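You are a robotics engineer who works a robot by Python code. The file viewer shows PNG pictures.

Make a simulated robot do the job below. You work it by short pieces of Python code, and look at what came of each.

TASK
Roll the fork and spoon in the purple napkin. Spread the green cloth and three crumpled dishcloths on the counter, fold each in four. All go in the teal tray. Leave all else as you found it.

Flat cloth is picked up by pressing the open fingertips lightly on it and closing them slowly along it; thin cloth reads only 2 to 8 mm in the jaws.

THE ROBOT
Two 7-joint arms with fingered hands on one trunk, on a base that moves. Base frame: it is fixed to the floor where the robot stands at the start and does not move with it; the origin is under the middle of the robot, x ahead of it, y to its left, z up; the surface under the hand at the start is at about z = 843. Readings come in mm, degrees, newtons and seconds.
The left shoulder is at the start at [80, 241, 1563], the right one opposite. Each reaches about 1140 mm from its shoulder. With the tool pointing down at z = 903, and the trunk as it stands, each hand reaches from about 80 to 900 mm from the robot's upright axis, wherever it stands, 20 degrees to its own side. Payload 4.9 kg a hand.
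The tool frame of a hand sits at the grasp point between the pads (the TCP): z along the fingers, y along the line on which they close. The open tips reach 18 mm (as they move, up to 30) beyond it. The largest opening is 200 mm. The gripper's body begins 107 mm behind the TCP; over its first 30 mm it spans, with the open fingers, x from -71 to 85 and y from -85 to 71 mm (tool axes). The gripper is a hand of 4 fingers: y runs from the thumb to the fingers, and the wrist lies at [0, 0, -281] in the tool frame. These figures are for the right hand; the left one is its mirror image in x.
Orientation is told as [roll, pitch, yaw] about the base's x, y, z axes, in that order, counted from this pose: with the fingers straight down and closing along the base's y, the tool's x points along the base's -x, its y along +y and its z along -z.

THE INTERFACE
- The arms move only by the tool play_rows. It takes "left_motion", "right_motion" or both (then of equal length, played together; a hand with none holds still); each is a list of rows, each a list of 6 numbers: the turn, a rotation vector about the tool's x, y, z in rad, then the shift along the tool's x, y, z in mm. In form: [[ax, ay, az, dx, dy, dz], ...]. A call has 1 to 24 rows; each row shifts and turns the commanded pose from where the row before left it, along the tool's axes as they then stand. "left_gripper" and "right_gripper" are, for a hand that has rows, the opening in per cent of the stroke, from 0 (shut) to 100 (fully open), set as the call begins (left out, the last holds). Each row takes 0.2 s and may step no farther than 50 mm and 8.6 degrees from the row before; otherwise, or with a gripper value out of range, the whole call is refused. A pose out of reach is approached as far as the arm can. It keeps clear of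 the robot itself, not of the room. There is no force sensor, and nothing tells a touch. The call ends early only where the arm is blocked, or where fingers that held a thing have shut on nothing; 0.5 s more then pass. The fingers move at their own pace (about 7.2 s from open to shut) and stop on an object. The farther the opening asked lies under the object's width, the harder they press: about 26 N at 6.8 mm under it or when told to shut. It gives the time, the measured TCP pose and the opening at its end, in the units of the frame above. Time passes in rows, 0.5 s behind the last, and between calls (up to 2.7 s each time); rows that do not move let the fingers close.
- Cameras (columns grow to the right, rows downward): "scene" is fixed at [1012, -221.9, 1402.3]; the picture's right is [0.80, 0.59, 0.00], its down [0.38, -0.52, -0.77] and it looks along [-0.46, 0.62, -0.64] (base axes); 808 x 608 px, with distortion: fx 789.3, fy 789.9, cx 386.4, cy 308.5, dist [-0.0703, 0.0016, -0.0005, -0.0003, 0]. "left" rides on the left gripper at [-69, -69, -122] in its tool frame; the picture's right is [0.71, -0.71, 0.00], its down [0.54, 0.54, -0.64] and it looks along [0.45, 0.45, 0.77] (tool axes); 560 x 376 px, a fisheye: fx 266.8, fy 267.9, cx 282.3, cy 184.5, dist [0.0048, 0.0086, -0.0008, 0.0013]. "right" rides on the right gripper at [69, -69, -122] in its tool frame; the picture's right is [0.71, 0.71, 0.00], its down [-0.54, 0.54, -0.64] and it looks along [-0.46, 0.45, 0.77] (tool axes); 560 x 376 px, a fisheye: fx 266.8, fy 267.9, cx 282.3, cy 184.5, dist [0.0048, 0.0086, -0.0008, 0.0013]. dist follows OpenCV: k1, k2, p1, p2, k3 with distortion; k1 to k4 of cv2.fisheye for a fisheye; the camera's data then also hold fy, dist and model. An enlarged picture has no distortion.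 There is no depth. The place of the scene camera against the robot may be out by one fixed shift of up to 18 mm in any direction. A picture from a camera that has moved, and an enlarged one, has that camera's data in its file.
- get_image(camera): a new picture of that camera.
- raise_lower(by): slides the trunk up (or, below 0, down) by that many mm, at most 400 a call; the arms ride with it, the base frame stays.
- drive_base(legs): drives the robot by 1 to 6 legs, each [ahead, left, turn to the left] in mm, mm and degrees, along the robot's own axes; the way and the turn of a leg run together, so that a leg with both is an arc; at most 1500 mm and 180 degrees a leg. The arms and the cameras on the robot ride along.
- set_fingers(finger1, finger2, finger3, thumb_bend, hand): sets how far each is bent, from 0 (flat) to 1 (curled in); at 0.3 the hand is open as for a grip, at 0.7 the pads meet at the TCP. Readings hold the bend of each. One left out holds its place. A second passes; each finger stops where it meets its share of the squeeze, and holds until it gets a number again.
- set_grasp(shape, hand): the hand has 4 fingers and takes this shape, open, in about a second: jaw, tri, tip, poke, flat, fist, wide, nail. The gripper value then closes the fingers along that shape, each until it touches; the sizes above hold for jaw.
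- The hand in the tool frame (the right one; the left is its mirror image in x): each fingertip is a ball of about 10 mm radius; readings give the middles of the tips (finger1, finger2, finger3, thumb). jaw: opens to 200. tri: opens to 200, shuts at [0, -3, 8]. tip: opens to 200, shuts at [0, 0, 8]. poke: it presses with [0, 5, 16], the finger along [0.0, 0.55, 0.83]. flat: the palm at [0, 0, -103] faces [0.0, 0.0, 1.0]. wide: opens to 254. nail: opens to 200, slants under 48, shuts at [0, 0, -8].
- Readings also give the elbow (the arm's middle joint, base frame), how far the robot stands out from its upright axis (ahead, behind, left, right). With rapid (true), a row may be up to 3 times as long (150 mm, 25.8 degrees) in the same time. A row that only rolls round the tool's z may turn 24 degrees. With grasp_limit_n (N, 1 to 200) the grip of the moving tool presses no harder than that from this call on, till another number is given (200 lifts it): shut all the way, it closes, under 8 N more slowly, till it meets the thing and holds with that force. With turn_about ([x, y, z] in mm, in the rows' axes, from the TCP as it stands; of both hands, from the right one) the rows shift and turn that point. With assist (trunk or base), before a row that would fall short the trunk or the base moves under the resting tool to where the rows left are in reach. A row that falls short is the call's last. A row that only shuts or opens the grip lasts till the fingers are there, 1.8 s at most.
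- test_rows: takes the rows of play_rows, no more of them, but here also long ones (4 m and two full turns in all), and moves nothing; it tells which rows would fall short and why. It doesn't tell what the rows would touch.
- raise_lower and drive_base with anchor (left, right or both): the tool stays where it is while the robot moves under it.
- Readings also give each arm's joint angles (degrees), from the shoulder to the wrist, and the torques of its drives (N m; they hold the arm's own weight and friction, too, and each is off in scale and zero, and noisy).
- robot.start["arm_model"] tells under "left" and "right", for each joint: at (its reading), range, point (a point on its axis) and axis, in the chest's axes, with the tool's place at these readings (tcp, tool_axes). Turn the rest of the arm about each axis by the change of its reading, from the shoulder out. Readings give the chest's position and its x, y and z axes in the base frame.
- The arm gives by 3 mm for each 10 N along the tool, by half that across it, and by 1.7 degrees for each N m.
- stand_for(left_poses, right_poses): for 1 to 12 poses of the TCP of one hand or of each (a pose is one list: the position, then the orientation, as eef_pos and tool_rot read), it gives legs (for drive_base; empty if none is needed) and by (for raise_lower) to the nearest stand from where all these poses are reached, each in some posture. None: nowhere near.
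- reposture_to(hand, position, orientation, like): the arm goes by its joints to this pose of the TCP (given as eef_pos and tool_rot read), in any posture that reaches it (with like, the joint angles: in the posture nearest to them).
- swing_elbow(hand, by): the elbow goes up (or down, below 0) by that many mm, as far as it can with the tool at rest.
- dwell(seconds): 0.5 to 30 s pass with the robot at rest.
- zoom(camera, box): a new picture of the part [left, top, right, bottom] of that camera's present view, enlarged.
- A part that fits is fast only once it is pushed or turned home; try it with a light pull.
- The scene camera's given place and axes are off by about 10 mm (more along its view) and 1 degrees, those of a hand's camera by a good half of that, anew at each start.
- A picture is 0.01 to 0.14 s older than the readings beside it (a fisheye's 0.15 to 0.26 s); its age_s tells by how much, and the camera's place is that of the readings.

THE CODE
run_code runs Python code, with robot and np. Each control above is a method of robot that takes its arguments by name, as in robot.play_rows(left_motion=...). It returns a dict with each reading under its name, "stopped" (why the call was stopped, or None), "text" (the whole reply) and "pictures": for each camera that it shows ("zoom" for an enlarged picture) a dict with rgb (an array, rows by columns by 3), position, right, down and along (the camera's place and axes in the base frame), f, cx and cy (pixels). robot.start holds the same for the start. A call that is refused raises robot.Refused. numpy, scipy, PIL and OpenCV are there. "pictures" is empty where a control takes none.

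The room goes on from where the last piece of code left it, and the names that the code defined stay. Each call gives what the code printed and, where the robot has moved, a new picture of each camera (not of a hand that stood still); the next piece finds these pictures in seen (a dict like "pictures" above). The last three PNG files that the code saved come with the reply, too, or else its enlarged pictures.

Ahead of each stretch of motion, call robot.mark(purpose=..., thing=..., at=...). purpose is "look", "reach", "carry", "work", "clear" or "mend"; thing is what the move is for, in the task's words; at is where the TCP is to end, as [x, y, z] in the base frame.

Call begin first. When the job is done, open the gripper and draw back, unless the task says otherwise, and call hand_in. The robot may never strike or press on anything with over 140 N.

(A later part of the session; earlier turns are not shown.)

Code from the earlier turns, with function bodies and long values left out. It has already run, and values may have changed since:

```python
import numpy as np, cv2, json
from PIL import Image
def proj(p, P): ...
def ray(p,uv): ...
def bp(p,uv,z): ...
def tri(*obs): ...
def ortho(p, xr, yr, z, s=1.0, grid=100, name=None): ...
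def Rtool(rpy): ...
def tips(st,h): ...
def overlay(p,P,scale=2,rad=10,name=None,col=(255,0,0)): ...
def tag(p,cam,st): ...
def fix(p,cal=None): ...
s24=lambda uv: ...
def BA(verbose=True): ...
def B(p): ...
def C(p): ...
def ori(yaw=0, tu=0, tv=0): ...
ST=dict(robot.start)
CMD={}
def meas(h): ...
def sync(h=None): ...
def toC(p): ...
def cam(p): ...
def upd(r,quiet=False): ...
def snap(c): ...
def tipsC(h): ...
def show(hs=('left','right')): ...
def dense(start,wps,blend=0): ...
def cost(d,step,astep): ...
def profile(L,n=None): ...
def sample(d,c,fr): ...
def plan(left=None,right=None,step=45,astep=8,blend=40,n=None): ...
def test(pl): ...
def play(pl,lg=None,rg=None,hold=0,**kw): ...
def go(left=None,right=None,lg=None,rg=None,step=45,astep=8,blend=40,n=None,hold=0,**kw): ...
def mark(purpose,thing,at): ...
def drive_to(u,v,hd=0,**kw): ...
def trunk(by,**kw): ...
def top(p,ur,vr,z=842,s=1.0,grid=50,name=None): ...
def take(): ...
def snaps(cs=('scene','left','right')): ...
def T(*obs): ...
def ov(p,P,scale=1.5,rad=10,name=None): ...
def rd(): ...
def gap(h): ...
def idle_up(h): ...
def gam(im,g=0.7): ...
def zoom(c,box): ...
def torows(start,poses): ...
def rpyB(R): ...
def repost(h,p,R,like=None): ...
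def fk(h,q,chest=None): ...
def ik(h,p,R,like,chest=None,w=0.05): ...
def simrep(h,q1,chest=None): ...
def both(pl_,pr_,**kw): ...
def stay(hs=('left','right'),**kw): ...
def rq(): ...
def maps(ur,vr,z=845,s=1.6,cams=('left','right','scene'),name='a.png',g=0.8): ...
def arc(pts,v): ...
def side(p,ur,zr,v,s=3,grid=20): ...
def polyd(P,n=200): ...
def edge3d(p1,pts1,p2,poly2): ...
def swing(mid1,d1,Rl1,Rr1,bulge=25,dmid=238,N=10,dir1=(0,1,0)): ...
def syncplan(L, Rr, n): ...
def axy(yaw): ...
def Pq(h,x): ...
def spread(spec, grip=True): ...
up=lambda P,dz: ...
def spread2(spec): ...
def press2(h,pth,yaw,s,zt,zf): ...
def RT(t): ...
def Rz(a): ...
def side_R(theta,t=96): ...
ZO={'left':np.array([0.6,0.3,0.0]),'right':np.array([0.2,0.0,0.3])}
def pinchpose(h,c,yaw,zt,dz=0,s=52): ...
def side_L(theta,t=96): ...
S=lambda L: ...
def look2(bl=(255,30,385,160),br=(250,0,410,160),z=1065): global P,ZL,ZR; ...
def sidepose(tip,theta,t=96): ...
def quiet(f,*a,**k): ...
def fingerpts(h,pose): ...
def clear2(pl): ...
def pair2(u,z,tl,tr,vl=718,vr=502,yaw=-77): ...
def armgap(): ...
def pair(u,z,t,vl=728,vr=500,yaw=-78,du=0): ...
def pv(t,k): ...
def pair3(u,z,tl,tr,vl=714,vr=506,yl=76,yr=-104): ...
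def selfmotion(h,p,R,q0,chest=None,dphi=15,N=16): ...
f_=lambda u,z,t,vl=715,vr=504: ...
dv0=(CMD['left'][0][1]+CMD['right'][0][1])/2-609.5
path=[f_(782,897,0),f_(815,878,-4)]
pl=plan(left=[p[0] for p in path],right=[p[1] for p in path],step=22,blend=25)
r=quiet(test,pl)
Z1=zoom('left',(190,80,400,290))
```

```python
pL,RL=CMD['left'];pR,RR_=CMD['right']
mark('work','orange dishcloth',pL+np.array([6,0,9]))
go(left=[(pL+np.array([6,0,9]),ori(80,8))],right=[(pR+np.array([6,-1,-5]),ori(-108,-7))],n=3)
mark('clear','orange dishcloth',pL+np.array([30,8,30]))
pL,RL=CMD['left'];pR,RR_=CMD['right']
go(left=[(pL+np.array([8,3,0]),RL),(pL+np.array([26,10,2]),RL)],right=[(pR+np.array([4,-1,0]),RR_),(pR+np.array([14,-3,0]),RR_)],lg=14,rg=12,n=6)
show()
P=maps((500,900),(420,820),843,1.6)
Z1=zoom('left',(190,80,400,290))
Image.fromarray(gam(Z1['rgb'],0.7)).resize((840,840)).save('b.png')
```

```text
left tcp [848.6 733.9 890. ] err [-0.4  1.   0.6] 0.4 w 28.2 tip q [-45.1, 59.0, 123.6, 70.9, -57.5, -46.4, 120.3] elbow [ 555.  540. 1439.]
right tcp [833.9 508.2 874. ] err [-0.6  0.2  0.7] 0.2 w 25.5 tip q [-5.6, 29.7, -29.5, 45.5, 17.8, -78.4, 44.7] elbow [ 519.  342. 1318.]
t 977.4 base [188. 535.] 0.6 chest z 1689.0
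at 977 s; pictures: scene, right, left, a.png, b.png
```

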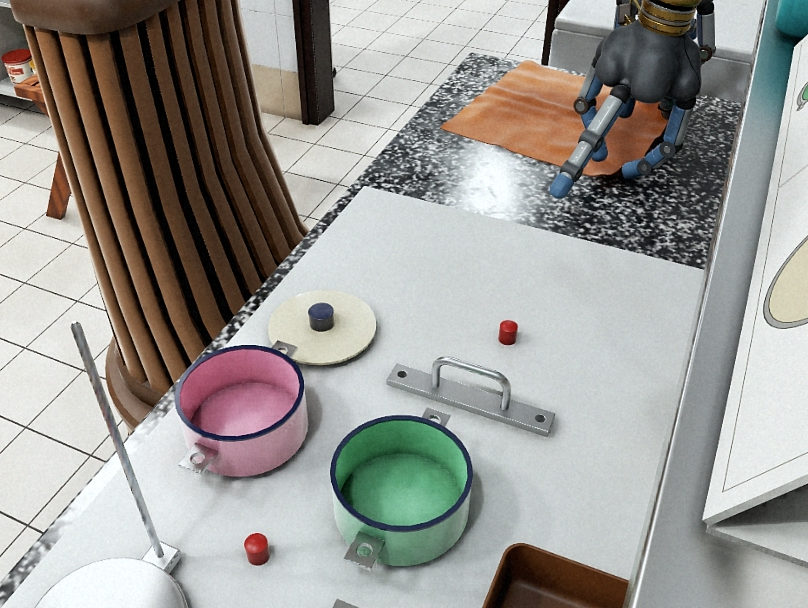

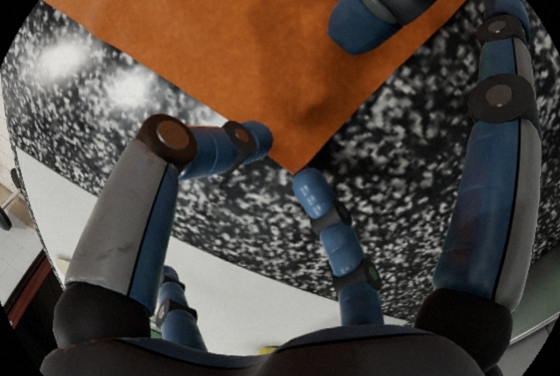

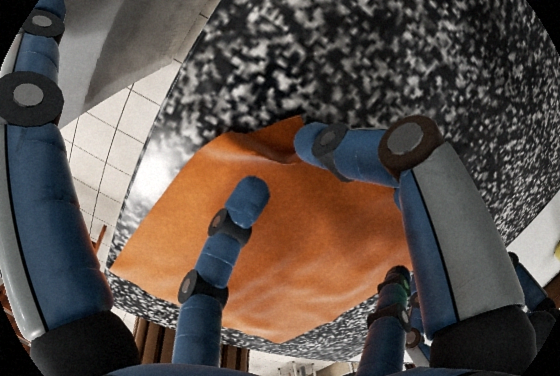

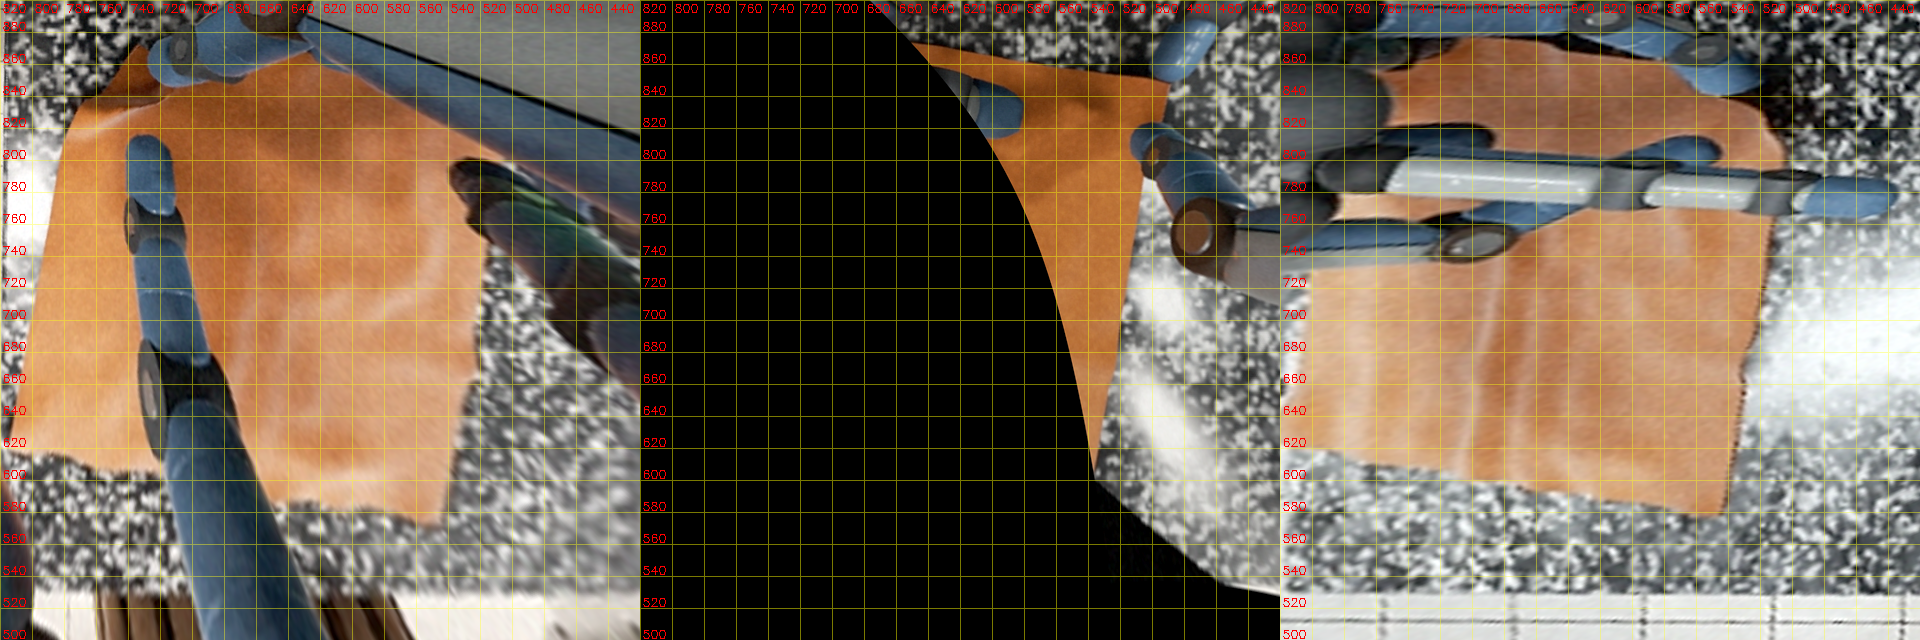

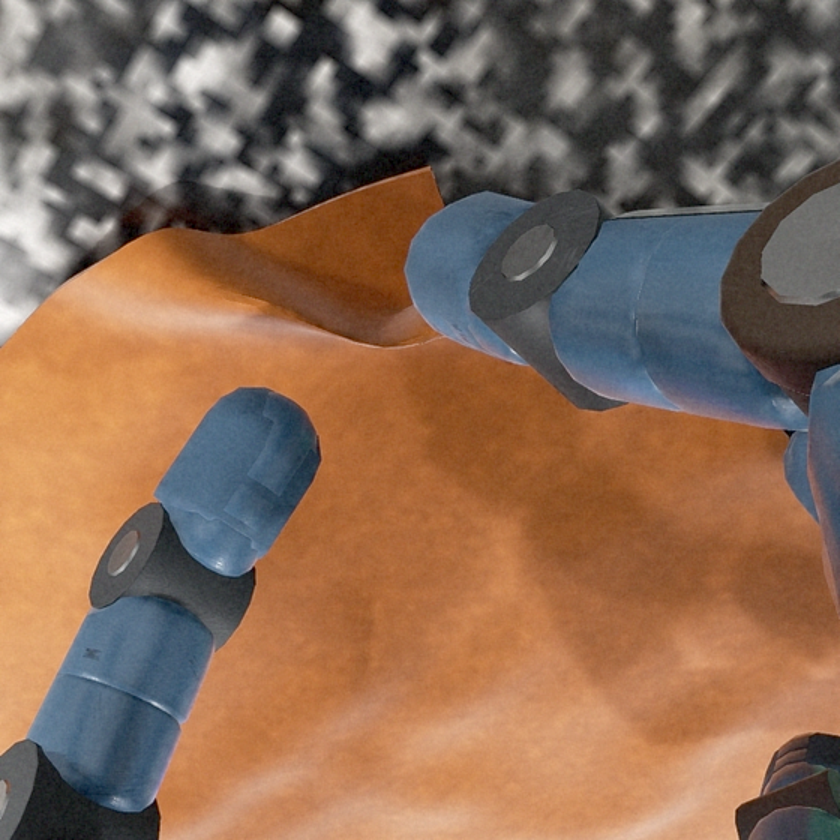

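```python
pL,RL=CMD['left'];pR,RR_=CMD['right']
WL=[(pL+np.array([-5,10,45]),ori(78,4)),(Pq('left',(790,790,975)),ori(10,0)),(Pq('left',(752,775,960)),ori(-70,0))]
WR=[(pR+np.array([-5,-8,45]),RR_),(Pq('right',(770,490,975)),ori(-95,0)),(Pq('right',(716,520,960)),ori(-70,0))]
pl=plan(left=WL,right=WR,astep=9.0-1,blend=30)
r=quiet(test,pl);print(len(pl['left']),r['text'][:300],clear2(pl))
```

```text
21 every row is in reach
left fingertips at the last pose, as now bent (base frame): [[646.0, 797.0, 974.0], [588.0, 933.0, 953.0], [494.0, 1037.0, 968.0], [548.0, 908.0, 953.0]]
right fingertips at the last pose, as now bent (base frame): [[508.0, 785.0, 972.0], [604.0, 675.0, 953.0], [664.0, 540.0, 9 [ 47.  64.  80.  98. 115. 129. 130. 131. 134. 136. 133. 129. 125. 123.
 122. 120. 112. 106. 101.  99.  99.]
at 977 s; pictures: scene
```

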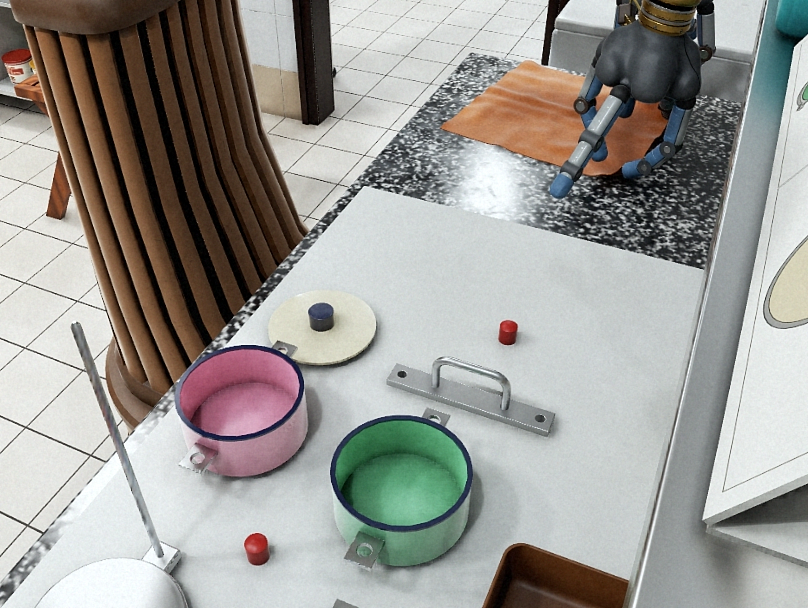

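```python
WL=[(pL+np.array([-5,10,45]),ori(78,4)),(Pq('left',(790,790,975)),ori(0,0)),(Pq('left',(750,772,955)),ori(-87,0))]
WR=[(pR+np.array([-5,-8,45]),RR_),(Pq('right',(770,500,975)),ori(-98,0)),(Pq('right',(714,540,955)),ori(-87,0))]
pl=plan(left=WL,right=WR,astep=8,blend=30)
r=quiet(test,pl);print(len(pl['left']),r['text'][:100],clear2(pl))
if 'short' not in r['text'] and clear2(pl).min()>35:
    mark('reach','orange dishcloth',(750,772,955));play(pl,lg=20,rg=20)
    show();print(gap('left'),gap('right'))
    P=maps((540,940),(460,860),843,1.6)
```

```text
23 every row is in reach
left fingertips at the last pose, as now bent (base frame): [[606.0, 776.0, 96 [ 48.  59.  73.  90. 109. 126. 125. 125. 126. 128. 131. 131. 129. 122.
 111. 101.  93.  88.  84.  79.  67.  56.  51.]
left tcp [751.7 772.9 955.8] err [-0.3  0.2  0.4] 0.3 w 40.0 tip q [-68.9, 32.7, 101.8, 91.9, -31.7, -85.0, -29.7] elbow [ 390.  573. 1308.]
right tcp [712.2 541.2 955.4] err [-1.3  0.4  0.1] 0.1 w 40.5 tip q [2.6, 7.2, -35.5, 88.3, 4.1, -94.1, 30.2] elbow [ 360.  316. 1249.]
t 982.6 base [188. 535.] 0.6 chest z 1688.2
58.8 58.1
at 983 s; pictures: scene, right, left, a.png
```

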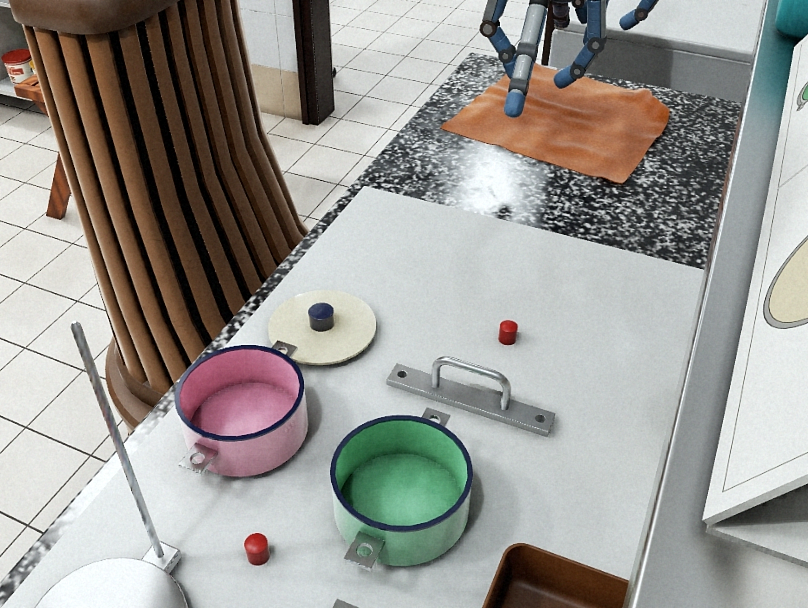

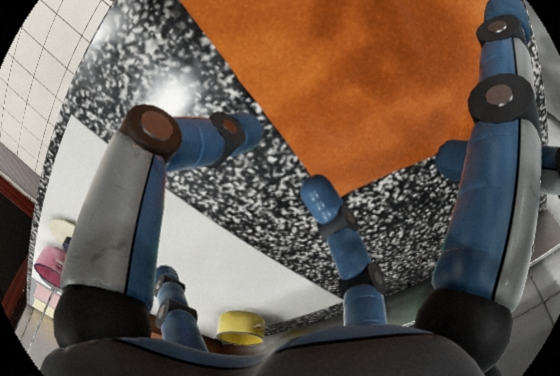

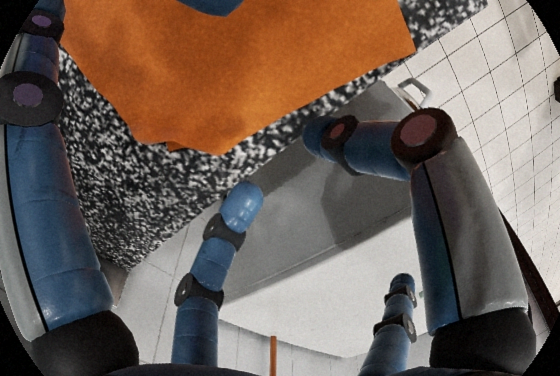

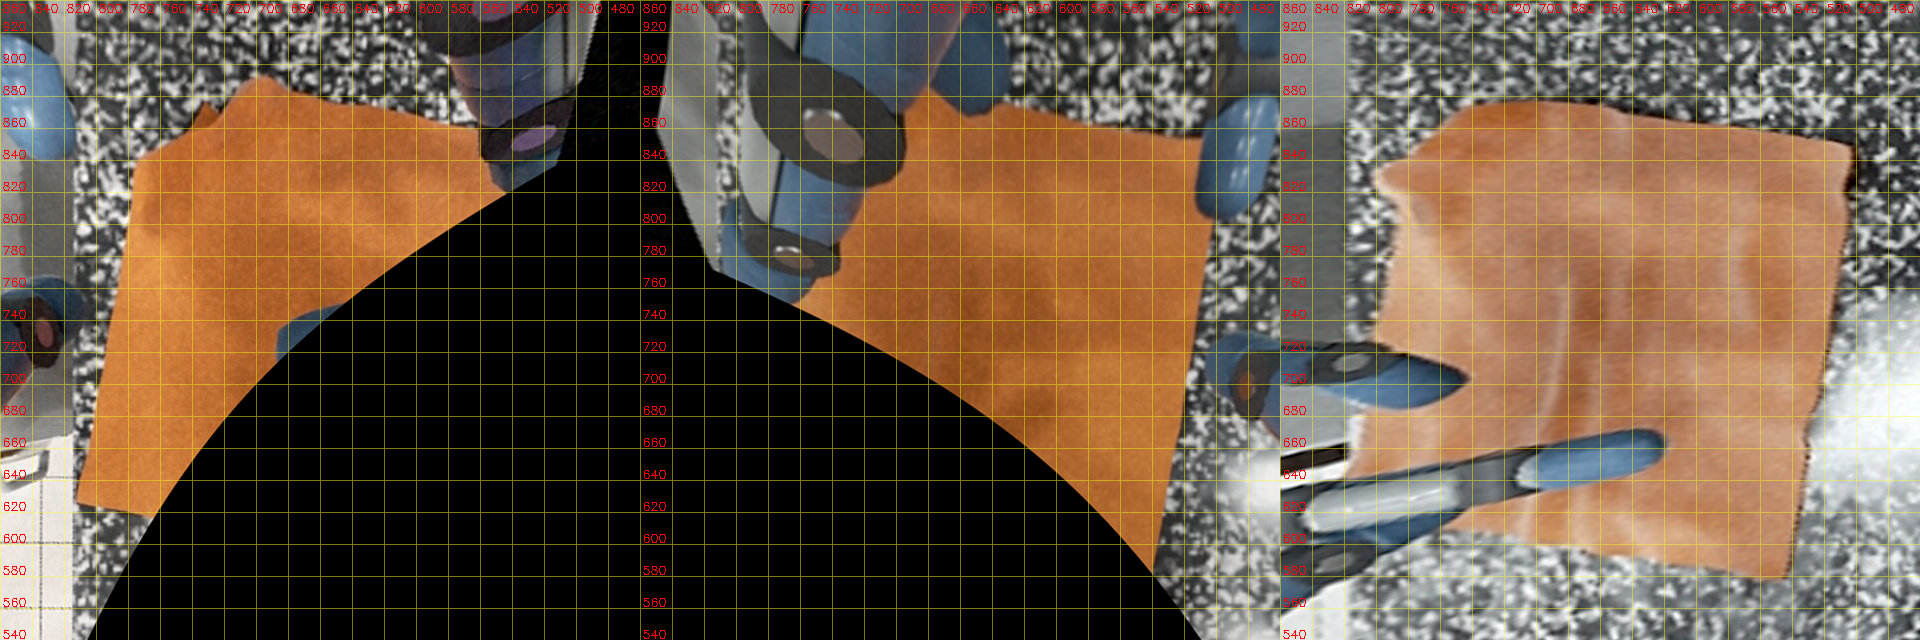

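```python
Image.fromarray(gam(np.hstack([top(P['left'],(590,920),(640,840),843,3,grid=20),top(P['right'],(560,890),(470,670),843,3,grid=20),top(P['scene'],(560,890),(470,670),843,3,grid=20)]),0.8)).save('a.png')
print(ZO)
```

```text
{'left': array([2. , 0.7, 0.4]), 'right': array([-0.5,  0.8,  0.3])}
at 983 s; pictures: a.png
```

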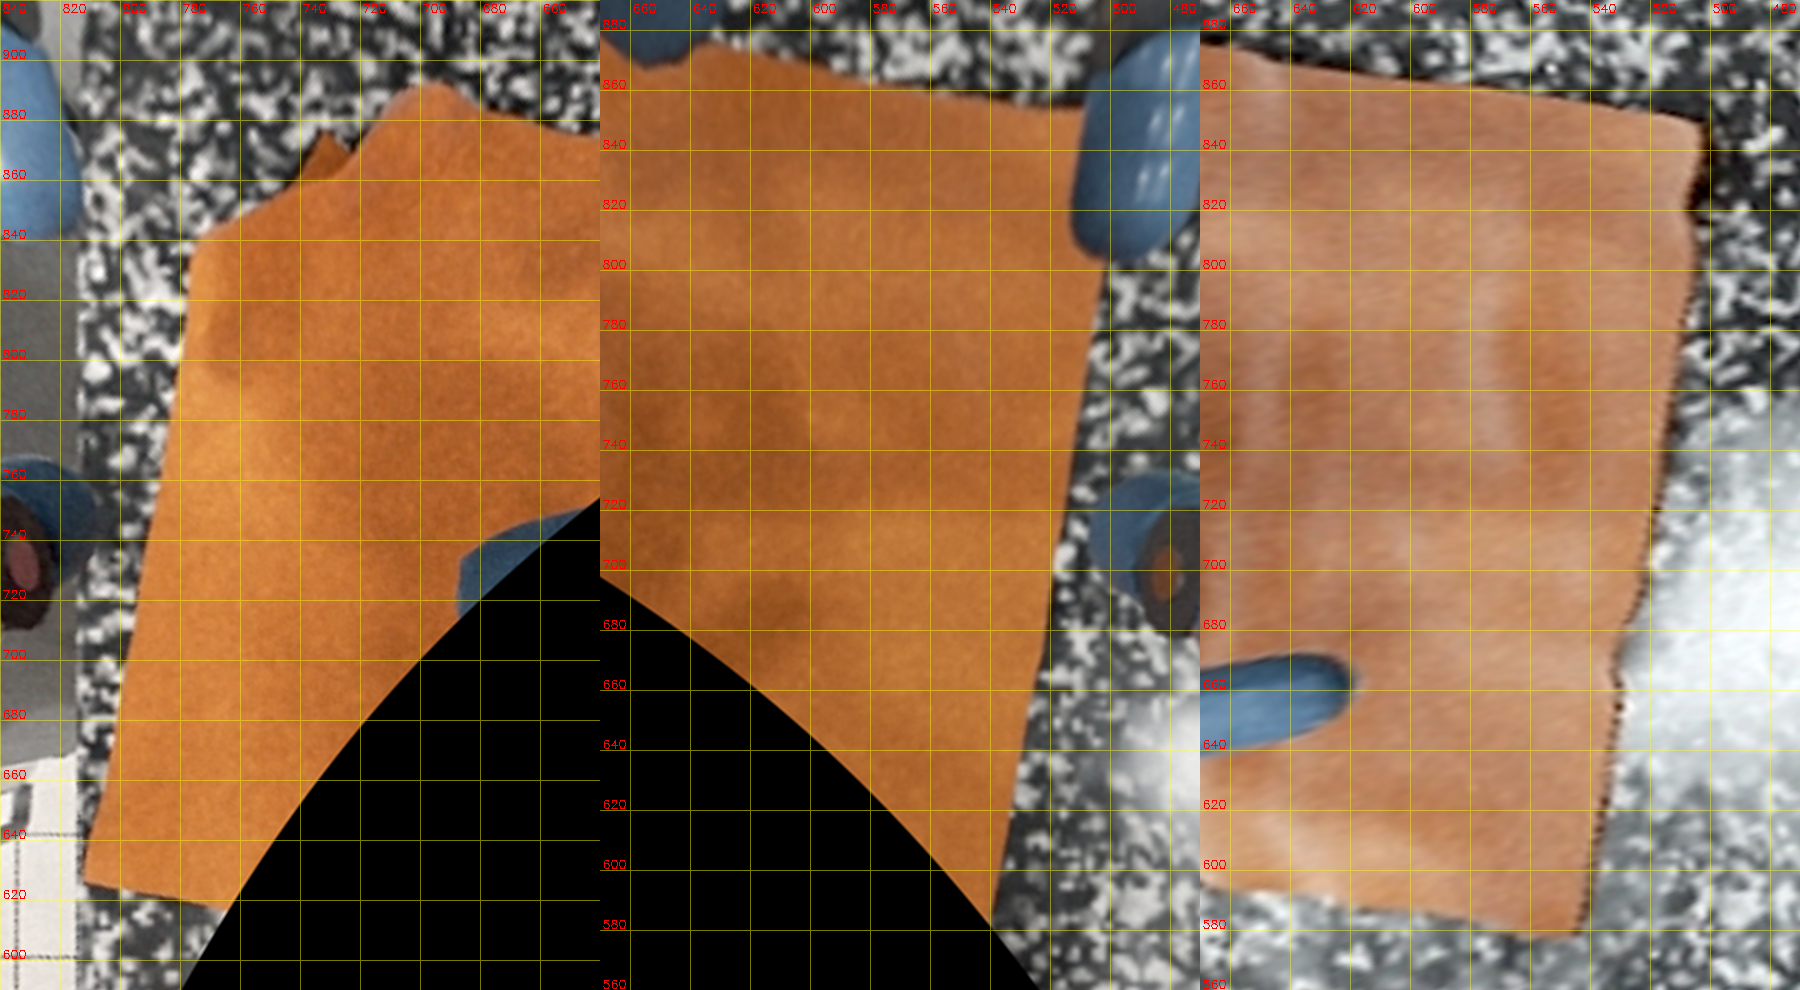

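```python
PL=pinchpose('left',(758.4,767.3),-87.5,849.3,s=59);PR=pinchpose('right',(719.6,539.7),-87.5,848.6,s=59)
pl=plan(left=[up(PL,25),PL],right=[up(PR,25),PR],step=20,blend=12)
r=quiet(test,pl);print(len(pl['left']),r['text'][:100],clear2(pl))
if 'short' not in r['text']:
    mark('reach','orange dishcloth',PL[0]);play(pl)
    show();print(tipsC('left').round(1),tipsC('right').round(1))
    mark('work','orange dishcloth',PL[0]);stay(lg=0,rg=0,grasp_limit_n=12)
    print(gap('left'),gap('right'));print(tipsC('left').round(1),tipsC('right').round(1))
```

```text
6 every row is in reach
left fingertips at the last pose, as now bent (base frame): [[614.0, 773.0, 87 [51. 51. 51. 51. 51. 51.]
left tcp [759.7 768.7 859.7] err [-0.7  0.7  2. ] 0.1 w 40.5 tip q [-61.8, 29.9, 98.5, 74.9, -30.8, -72.3, -25.9] elbow [ 407.  606. 1298.]
right tcp [717.8 541.2 859.3] err [-1.1  0.7  2.4] 0.3 w 41.0 tip q [0.5, 9.4, -35.5, 72.3, 5.0, -78.9, 31.5] elbow [ 376.  319. 1253.]
t 984.3 base [188. 535.] 0.6 chest z 1688.7
[[765.  622.6 872.7]
 [789.9 769.4 851.7]
 [753.5 914.3 873.2]
 [731.2 767.6 852.2]] [[710.8 684.7 870.6]
 [746.8 542.9 851.7]
 [724.2 395.4 872. ]
 [690.9 539.8 851.5]]
13.0 19.5
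[[765.8 635.  865.3]
 [767.1 767.9 852. ]
 [754.7 902.7 864.8]
 [754.  768.1 851.5]] [[712.9 667.4 860.9]
 [730.5 541.3 852.1]
 [724.6 413.3 860.3]
 [711.  539.9 851.8]]
at 987 s; pictures: scene, right, left
```

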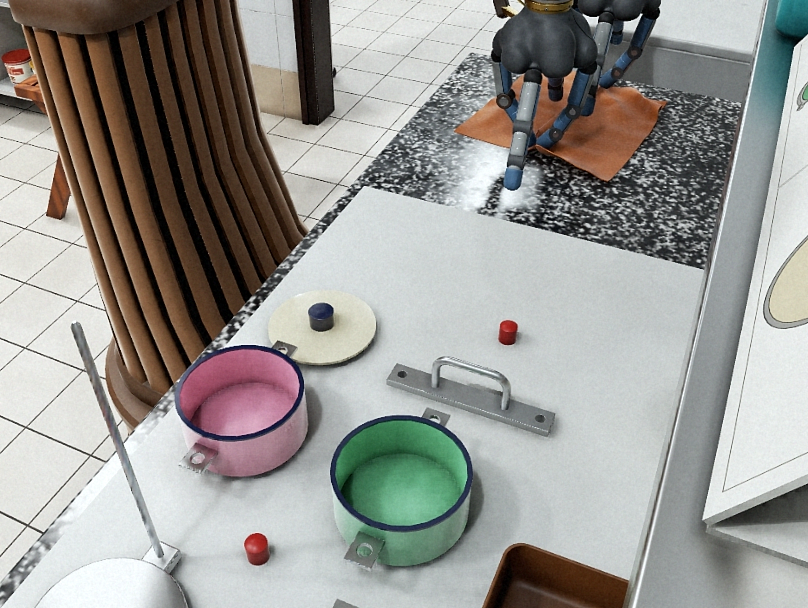

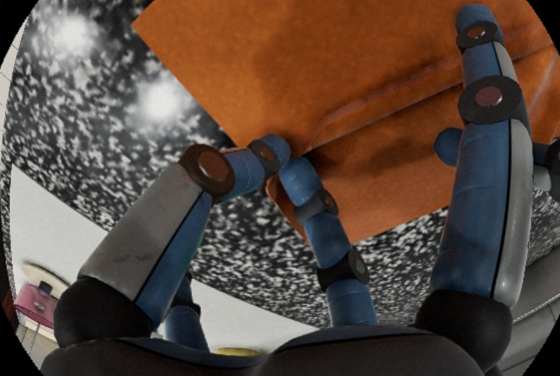

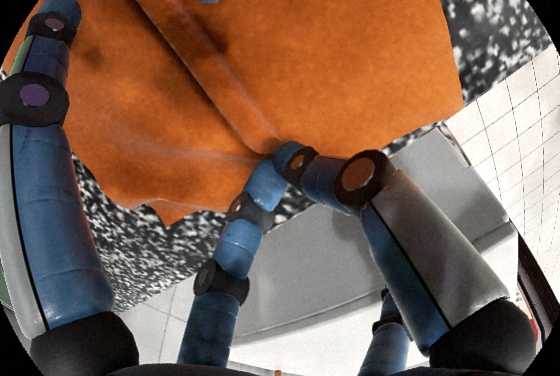

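```python
P=snaps(('left','right','scene'))
Image.fromarray(gam(np.hstack([top(P['left'],(590,920),(620,840),843,3,grid=20),top(P['right'],(560,890),(470,690),843,3,grid=20)]),0.8)).save('a.png')
Z1=zoom('left',(170,40,380,250));Image.fromarray(gam(Z1['rgb'],0.7)).resize((840,840)).save('b.png')
```

```text
at 987 s; pictures: a.png, b.png
```

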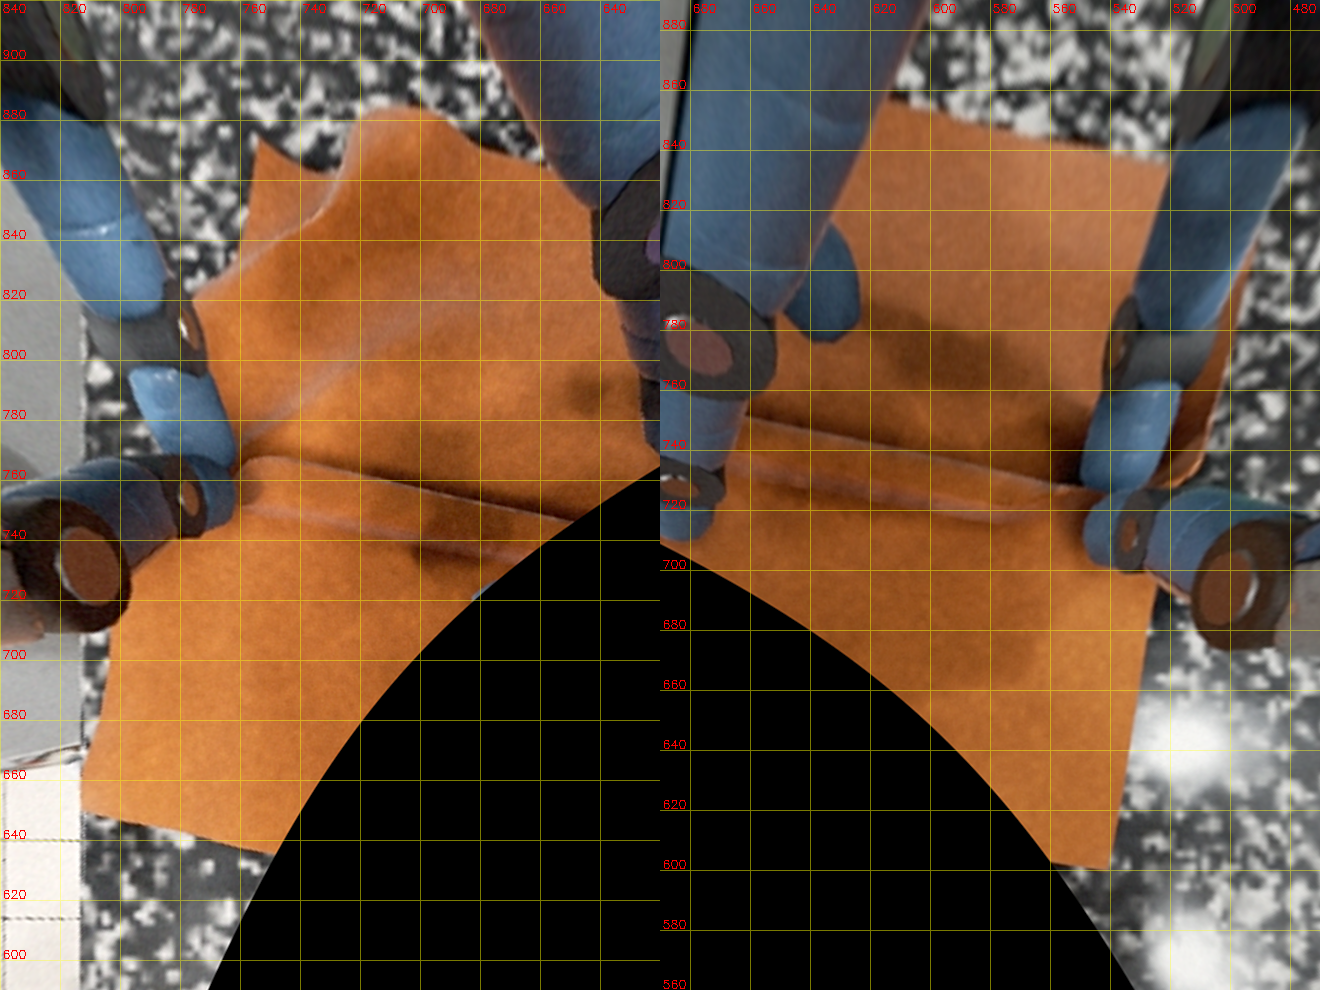

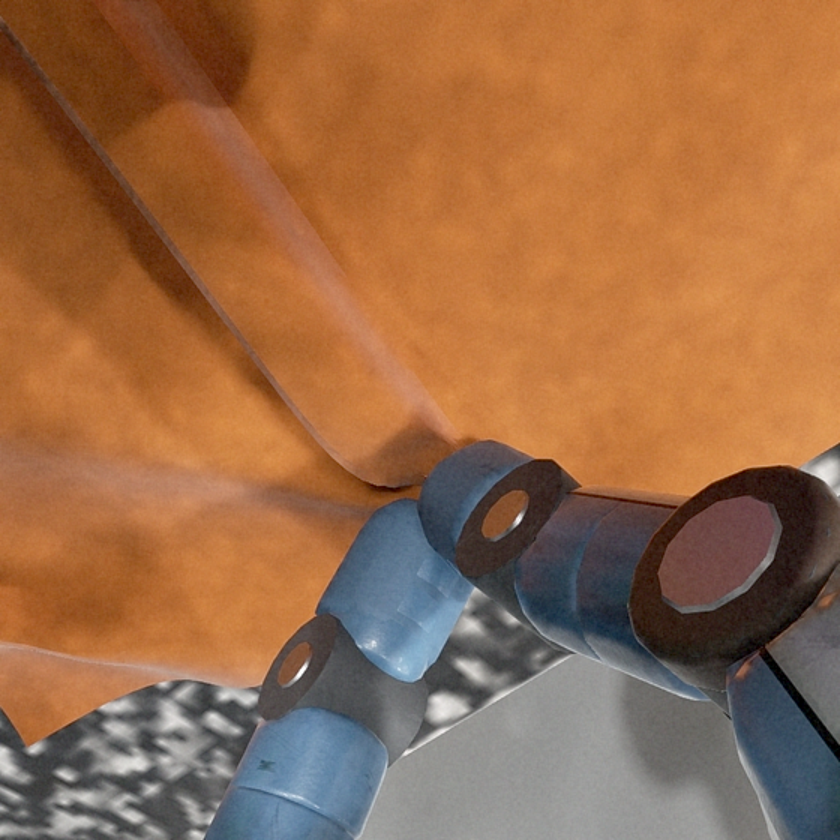

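```python
mark('mend','orange dishcloth',PL[0]+np.array([0,0,20]))
go(left=[up(PL,14)],n=2)
go(left=[up(PL,22)],lg=15,n=5)
print(gap('left'),gap('right'))
P=snaps(('left','right','scene'))
Image.fromarray(gam(np.hstack([top(P['left'],(590,920),(620,840),843,3,grid=20),top(P['scene'],(590,920),(620,840),843,3,grid=20)]),0.8)).save('a.png')
Z1=zoom('left',(170,40,380,250));Image.fromarray(gam(Z1['rgb'],0.7)).resize((840,840)).save('b.png')
```

```text
49.9 19.5
at 990 s; pictures: scene, left, a.png, b.png
```

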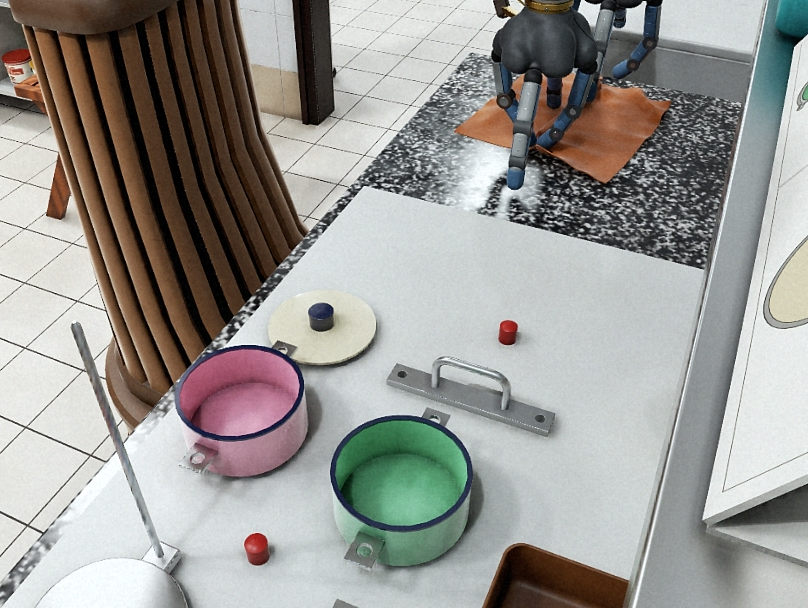

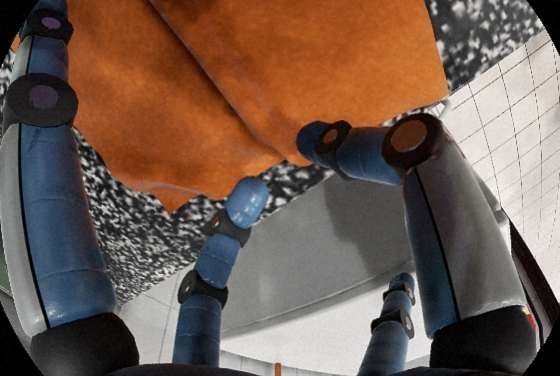

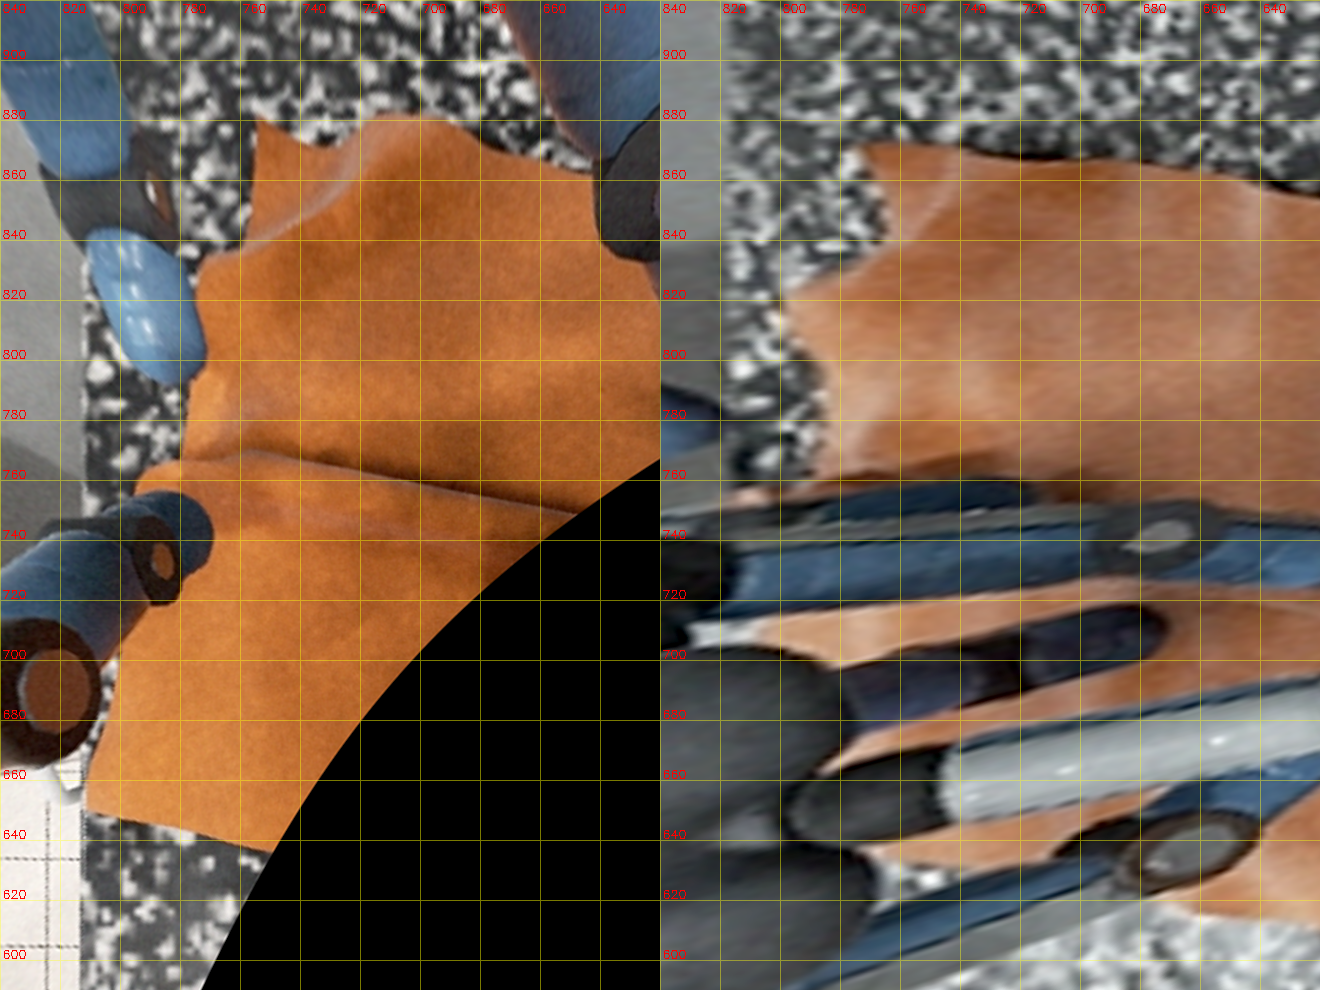

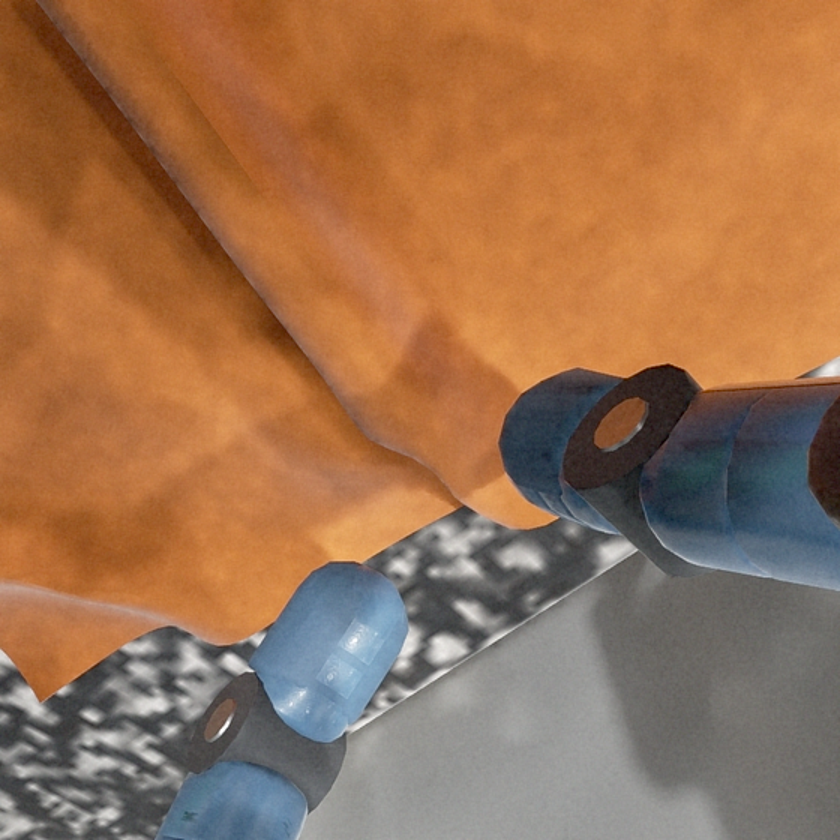

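```python
PL=pinchpose('left',(756.5,759),-89,849.3,s=50)
mark('mend','orange dishcloth',PL[0])
go(left=[up(PL,14),PL],step=12,blend=6)
stay(('left',),lg=0,grasp_limit_n=12)
print(gap('left'),gap('right'));print(tipsC('left').round(1))
Z1=zoom('left',(170,40,380,250));Image.fromarray(gam(Z1['rgb'],0.7)).resize((840,840)).save('b.png')
```

```text
20.7 19.5
[[760.9 626.9 863.4]
 [768.5 760.2 851.2]
 [755.5 890.  861.2]
 [747.8 759.9 850.5]]
at 994 s; pictures: scene, left, b.png
```

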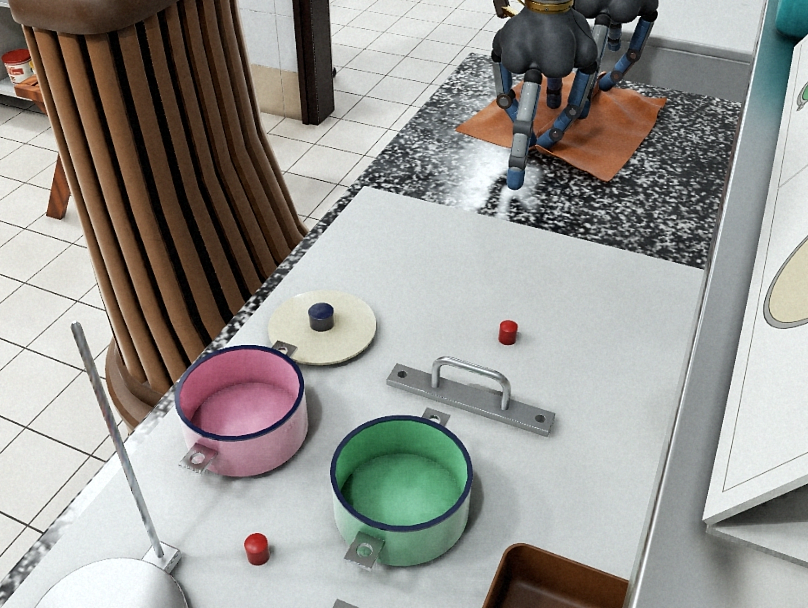

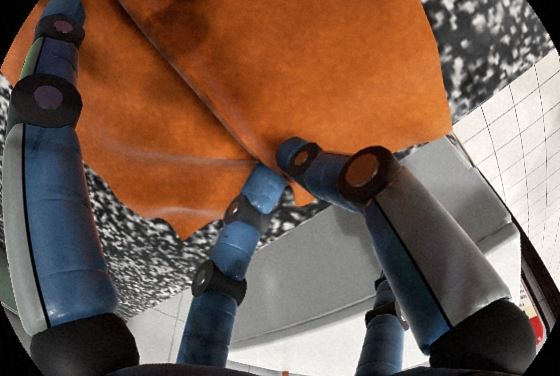

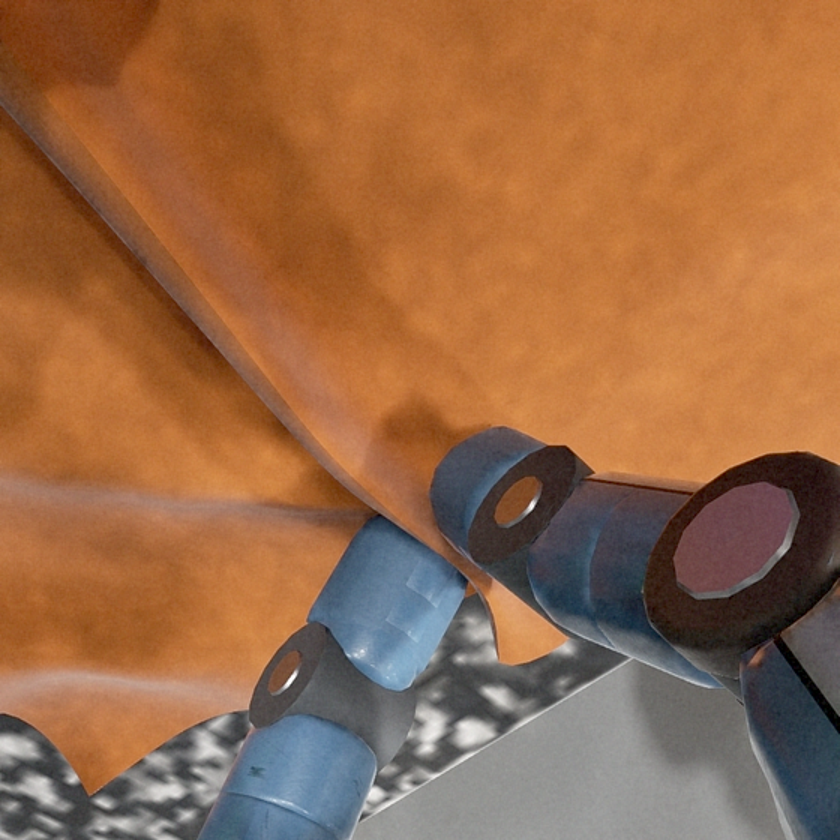

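```python
PL=CMD['left'];PR=CMD['right']
q=pair(690,1012,5,vl=725,vr=504)
pl=plan(left=[up(PL,110),q[0]],right=[up(PR,110),q[1]],step=25,blend=50)
r=quiet(test,pl);print(len(pl['left']),r['text'][:100],clear2(pl))
print([round(np.linalg.norm(a[0]-b[0])) for a,b in zip(pl['left'],pl['right'])])
if 'short' not in r['text']:
    mark('work','orange dishcloth',q[0][0]);play(pl,hold=1)
    show();print(gap('left'),gap('right'))
    path=[pair(u,z,t,vl=725,vr=504) for u,z,t in ((486,1000,15),(484,936,13),(560,912,9),(640,882,3),(692,871,0))]
    pl=plan(left=[p[0] for p in path],right=[p[1] for p in path],step=28,blend=25)
    r=quiet(test,pl);print(len(pl['left']),r['text'][:400],clear2(pl).min())
    Z3=zoom('scene',(430,0,670,180));Image.fromarray(gam(Z3['rgb'],0.7)).save('a.png')
```

```text
9 every row is in reach
left fingertips at the last pose, as now bent (base frame): [[573.0, 737.0, 10 [47. 47. 47. 46. 42. 41. 44. 47. 48.]
[223, 223, 223, 223, 221, 218, 218, 220, 221]
left tcp [ 692.6  726.4 1012.1] err [ 0.6  0.7 -0.3] 0.3 w 0.0 tip q [-87.9, 40.1, 117.1, 109.8, -32.2, -84.7, -24.0] elbow [ 315.  505. 1335.]
right tcp [ 689.1  504.5 1012.9] err [-0.4 -0.3  0.6] 0.2 w 0.0 tip q [5.5, -1.5, -32.6, 104.4, -3.2, -98.4, 15.0] elbow [ 295.  315. 1241.]
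t 996.2 base [188. 535.] 0.6 chest z 1688.4
19.0 19.5
19 left hand would fall short: row 7, 8, 9, 10 (row 7: joint 3 at its end (1 is at the shoulder); short by 22.0 mm and 1.0 degrees; another posture of the arm reaches the last pose; with assist the robot looks for a place from which the rows are in reach)
left fingertips at the last pose, as now bent (base frame): [[568.0, 753.0, 866.0], [529.0, 863.0, 862.0], [473.0, 964.0, 866.0], [512.0, 855.0, 86 48.0
at 996 s; pictures: scene, right, left, a.png
```

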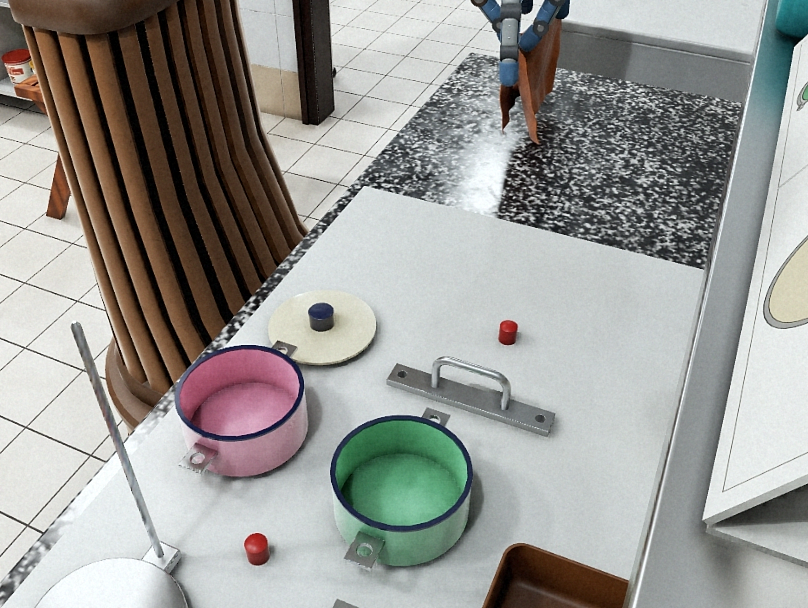

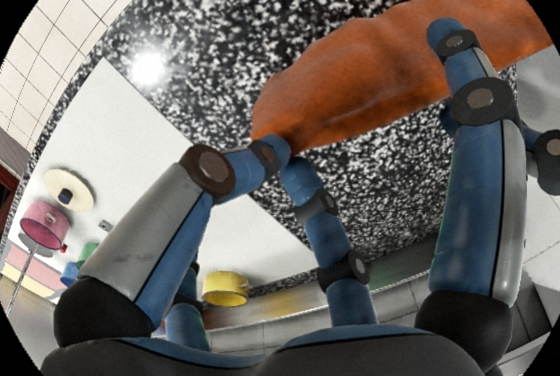

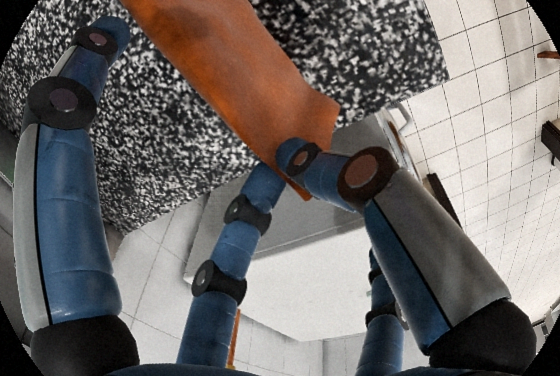

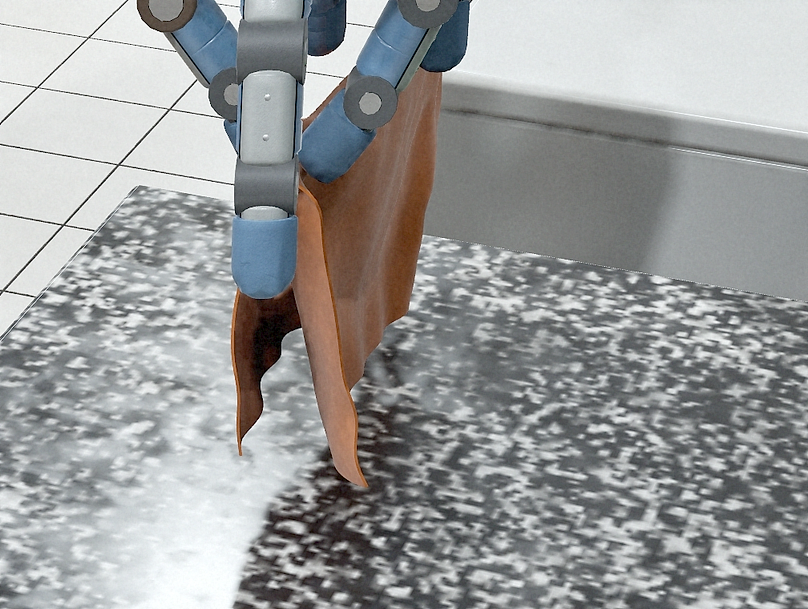

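```python
selfmotion('left',*CMD['left'],ST['left_joint angles'],dphi=10,N=9)
```

```text
0 [-87.  40. 117. 109. -32. -85. -24.] [ 318.  506. 1334.] 0.1
10 [-93.  33. 115. 109. -27. -89. -16.] [ 293.  547. 1303.] 0.1
20 [-100.   26.  115.  109.  -22.  -92.   -9.] [ 274.  594. 1278.] 0.1
30 [-109.   19.  117.  109.  -16.  -95.   -1.] [ 262.  646. 1259.] 0.1
40 [-124.   12.  126.  109.   -9.  -97.    8.] [ 256.  701. 1246.] 0.1
50 [-163.    7.  158.  109.   -3.  -98.   16.] [ 257.  757. 1240.] 0.0
60 [-227.    8.  216.  109.    4.  -98.   24.] [ 265.  813. 1241.] 0.0
70 [-256.   14.  238.  109.   10.  -97.   33.] [ 280.  867. 1249.] 0.0
80 [-269.   21.  244.  109.   16.  -95.   41.] [ 301.  918. 1264.] 0.0

0 [-87.  40. 117. 109. -32. -85. -24.] [ 318.  506. 1334.] 0.1
-10 [-82.  47. 119. 109. -37. -80. -31.] [ 348.  473. 1368.] 0.1
-20 [-77.  54. 122. 109. -40. -75. -37.] [ 382.  447. 1406.] 0.0
-30 [-72.  60. 125. 109. -44. -69. -44.] [ 419.  431. 1445.] 0.0
-40 [-66.  66. 129. 109. -47. -63. -50.] [ 458.  425. 1486.] 0.0
-50 [-61.  72. 133. 109. -49. -57. -57.] [ 498.  428. 1526.] 0.0
-60 [-55.  78. 138. 109. -50. -51. -64.] [ 537.  441. 1564.] 0.0
-70 [-49.  83. 143. 109. -51. -44. -71.] [ 575.  463. 1600.] 0.0
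-80 [-42.  87. 149. 109. -50. -38. -79.] [ 611.  494. 1632.] 0.0
at 996 s; pictures: none, as the robot has not moved
```

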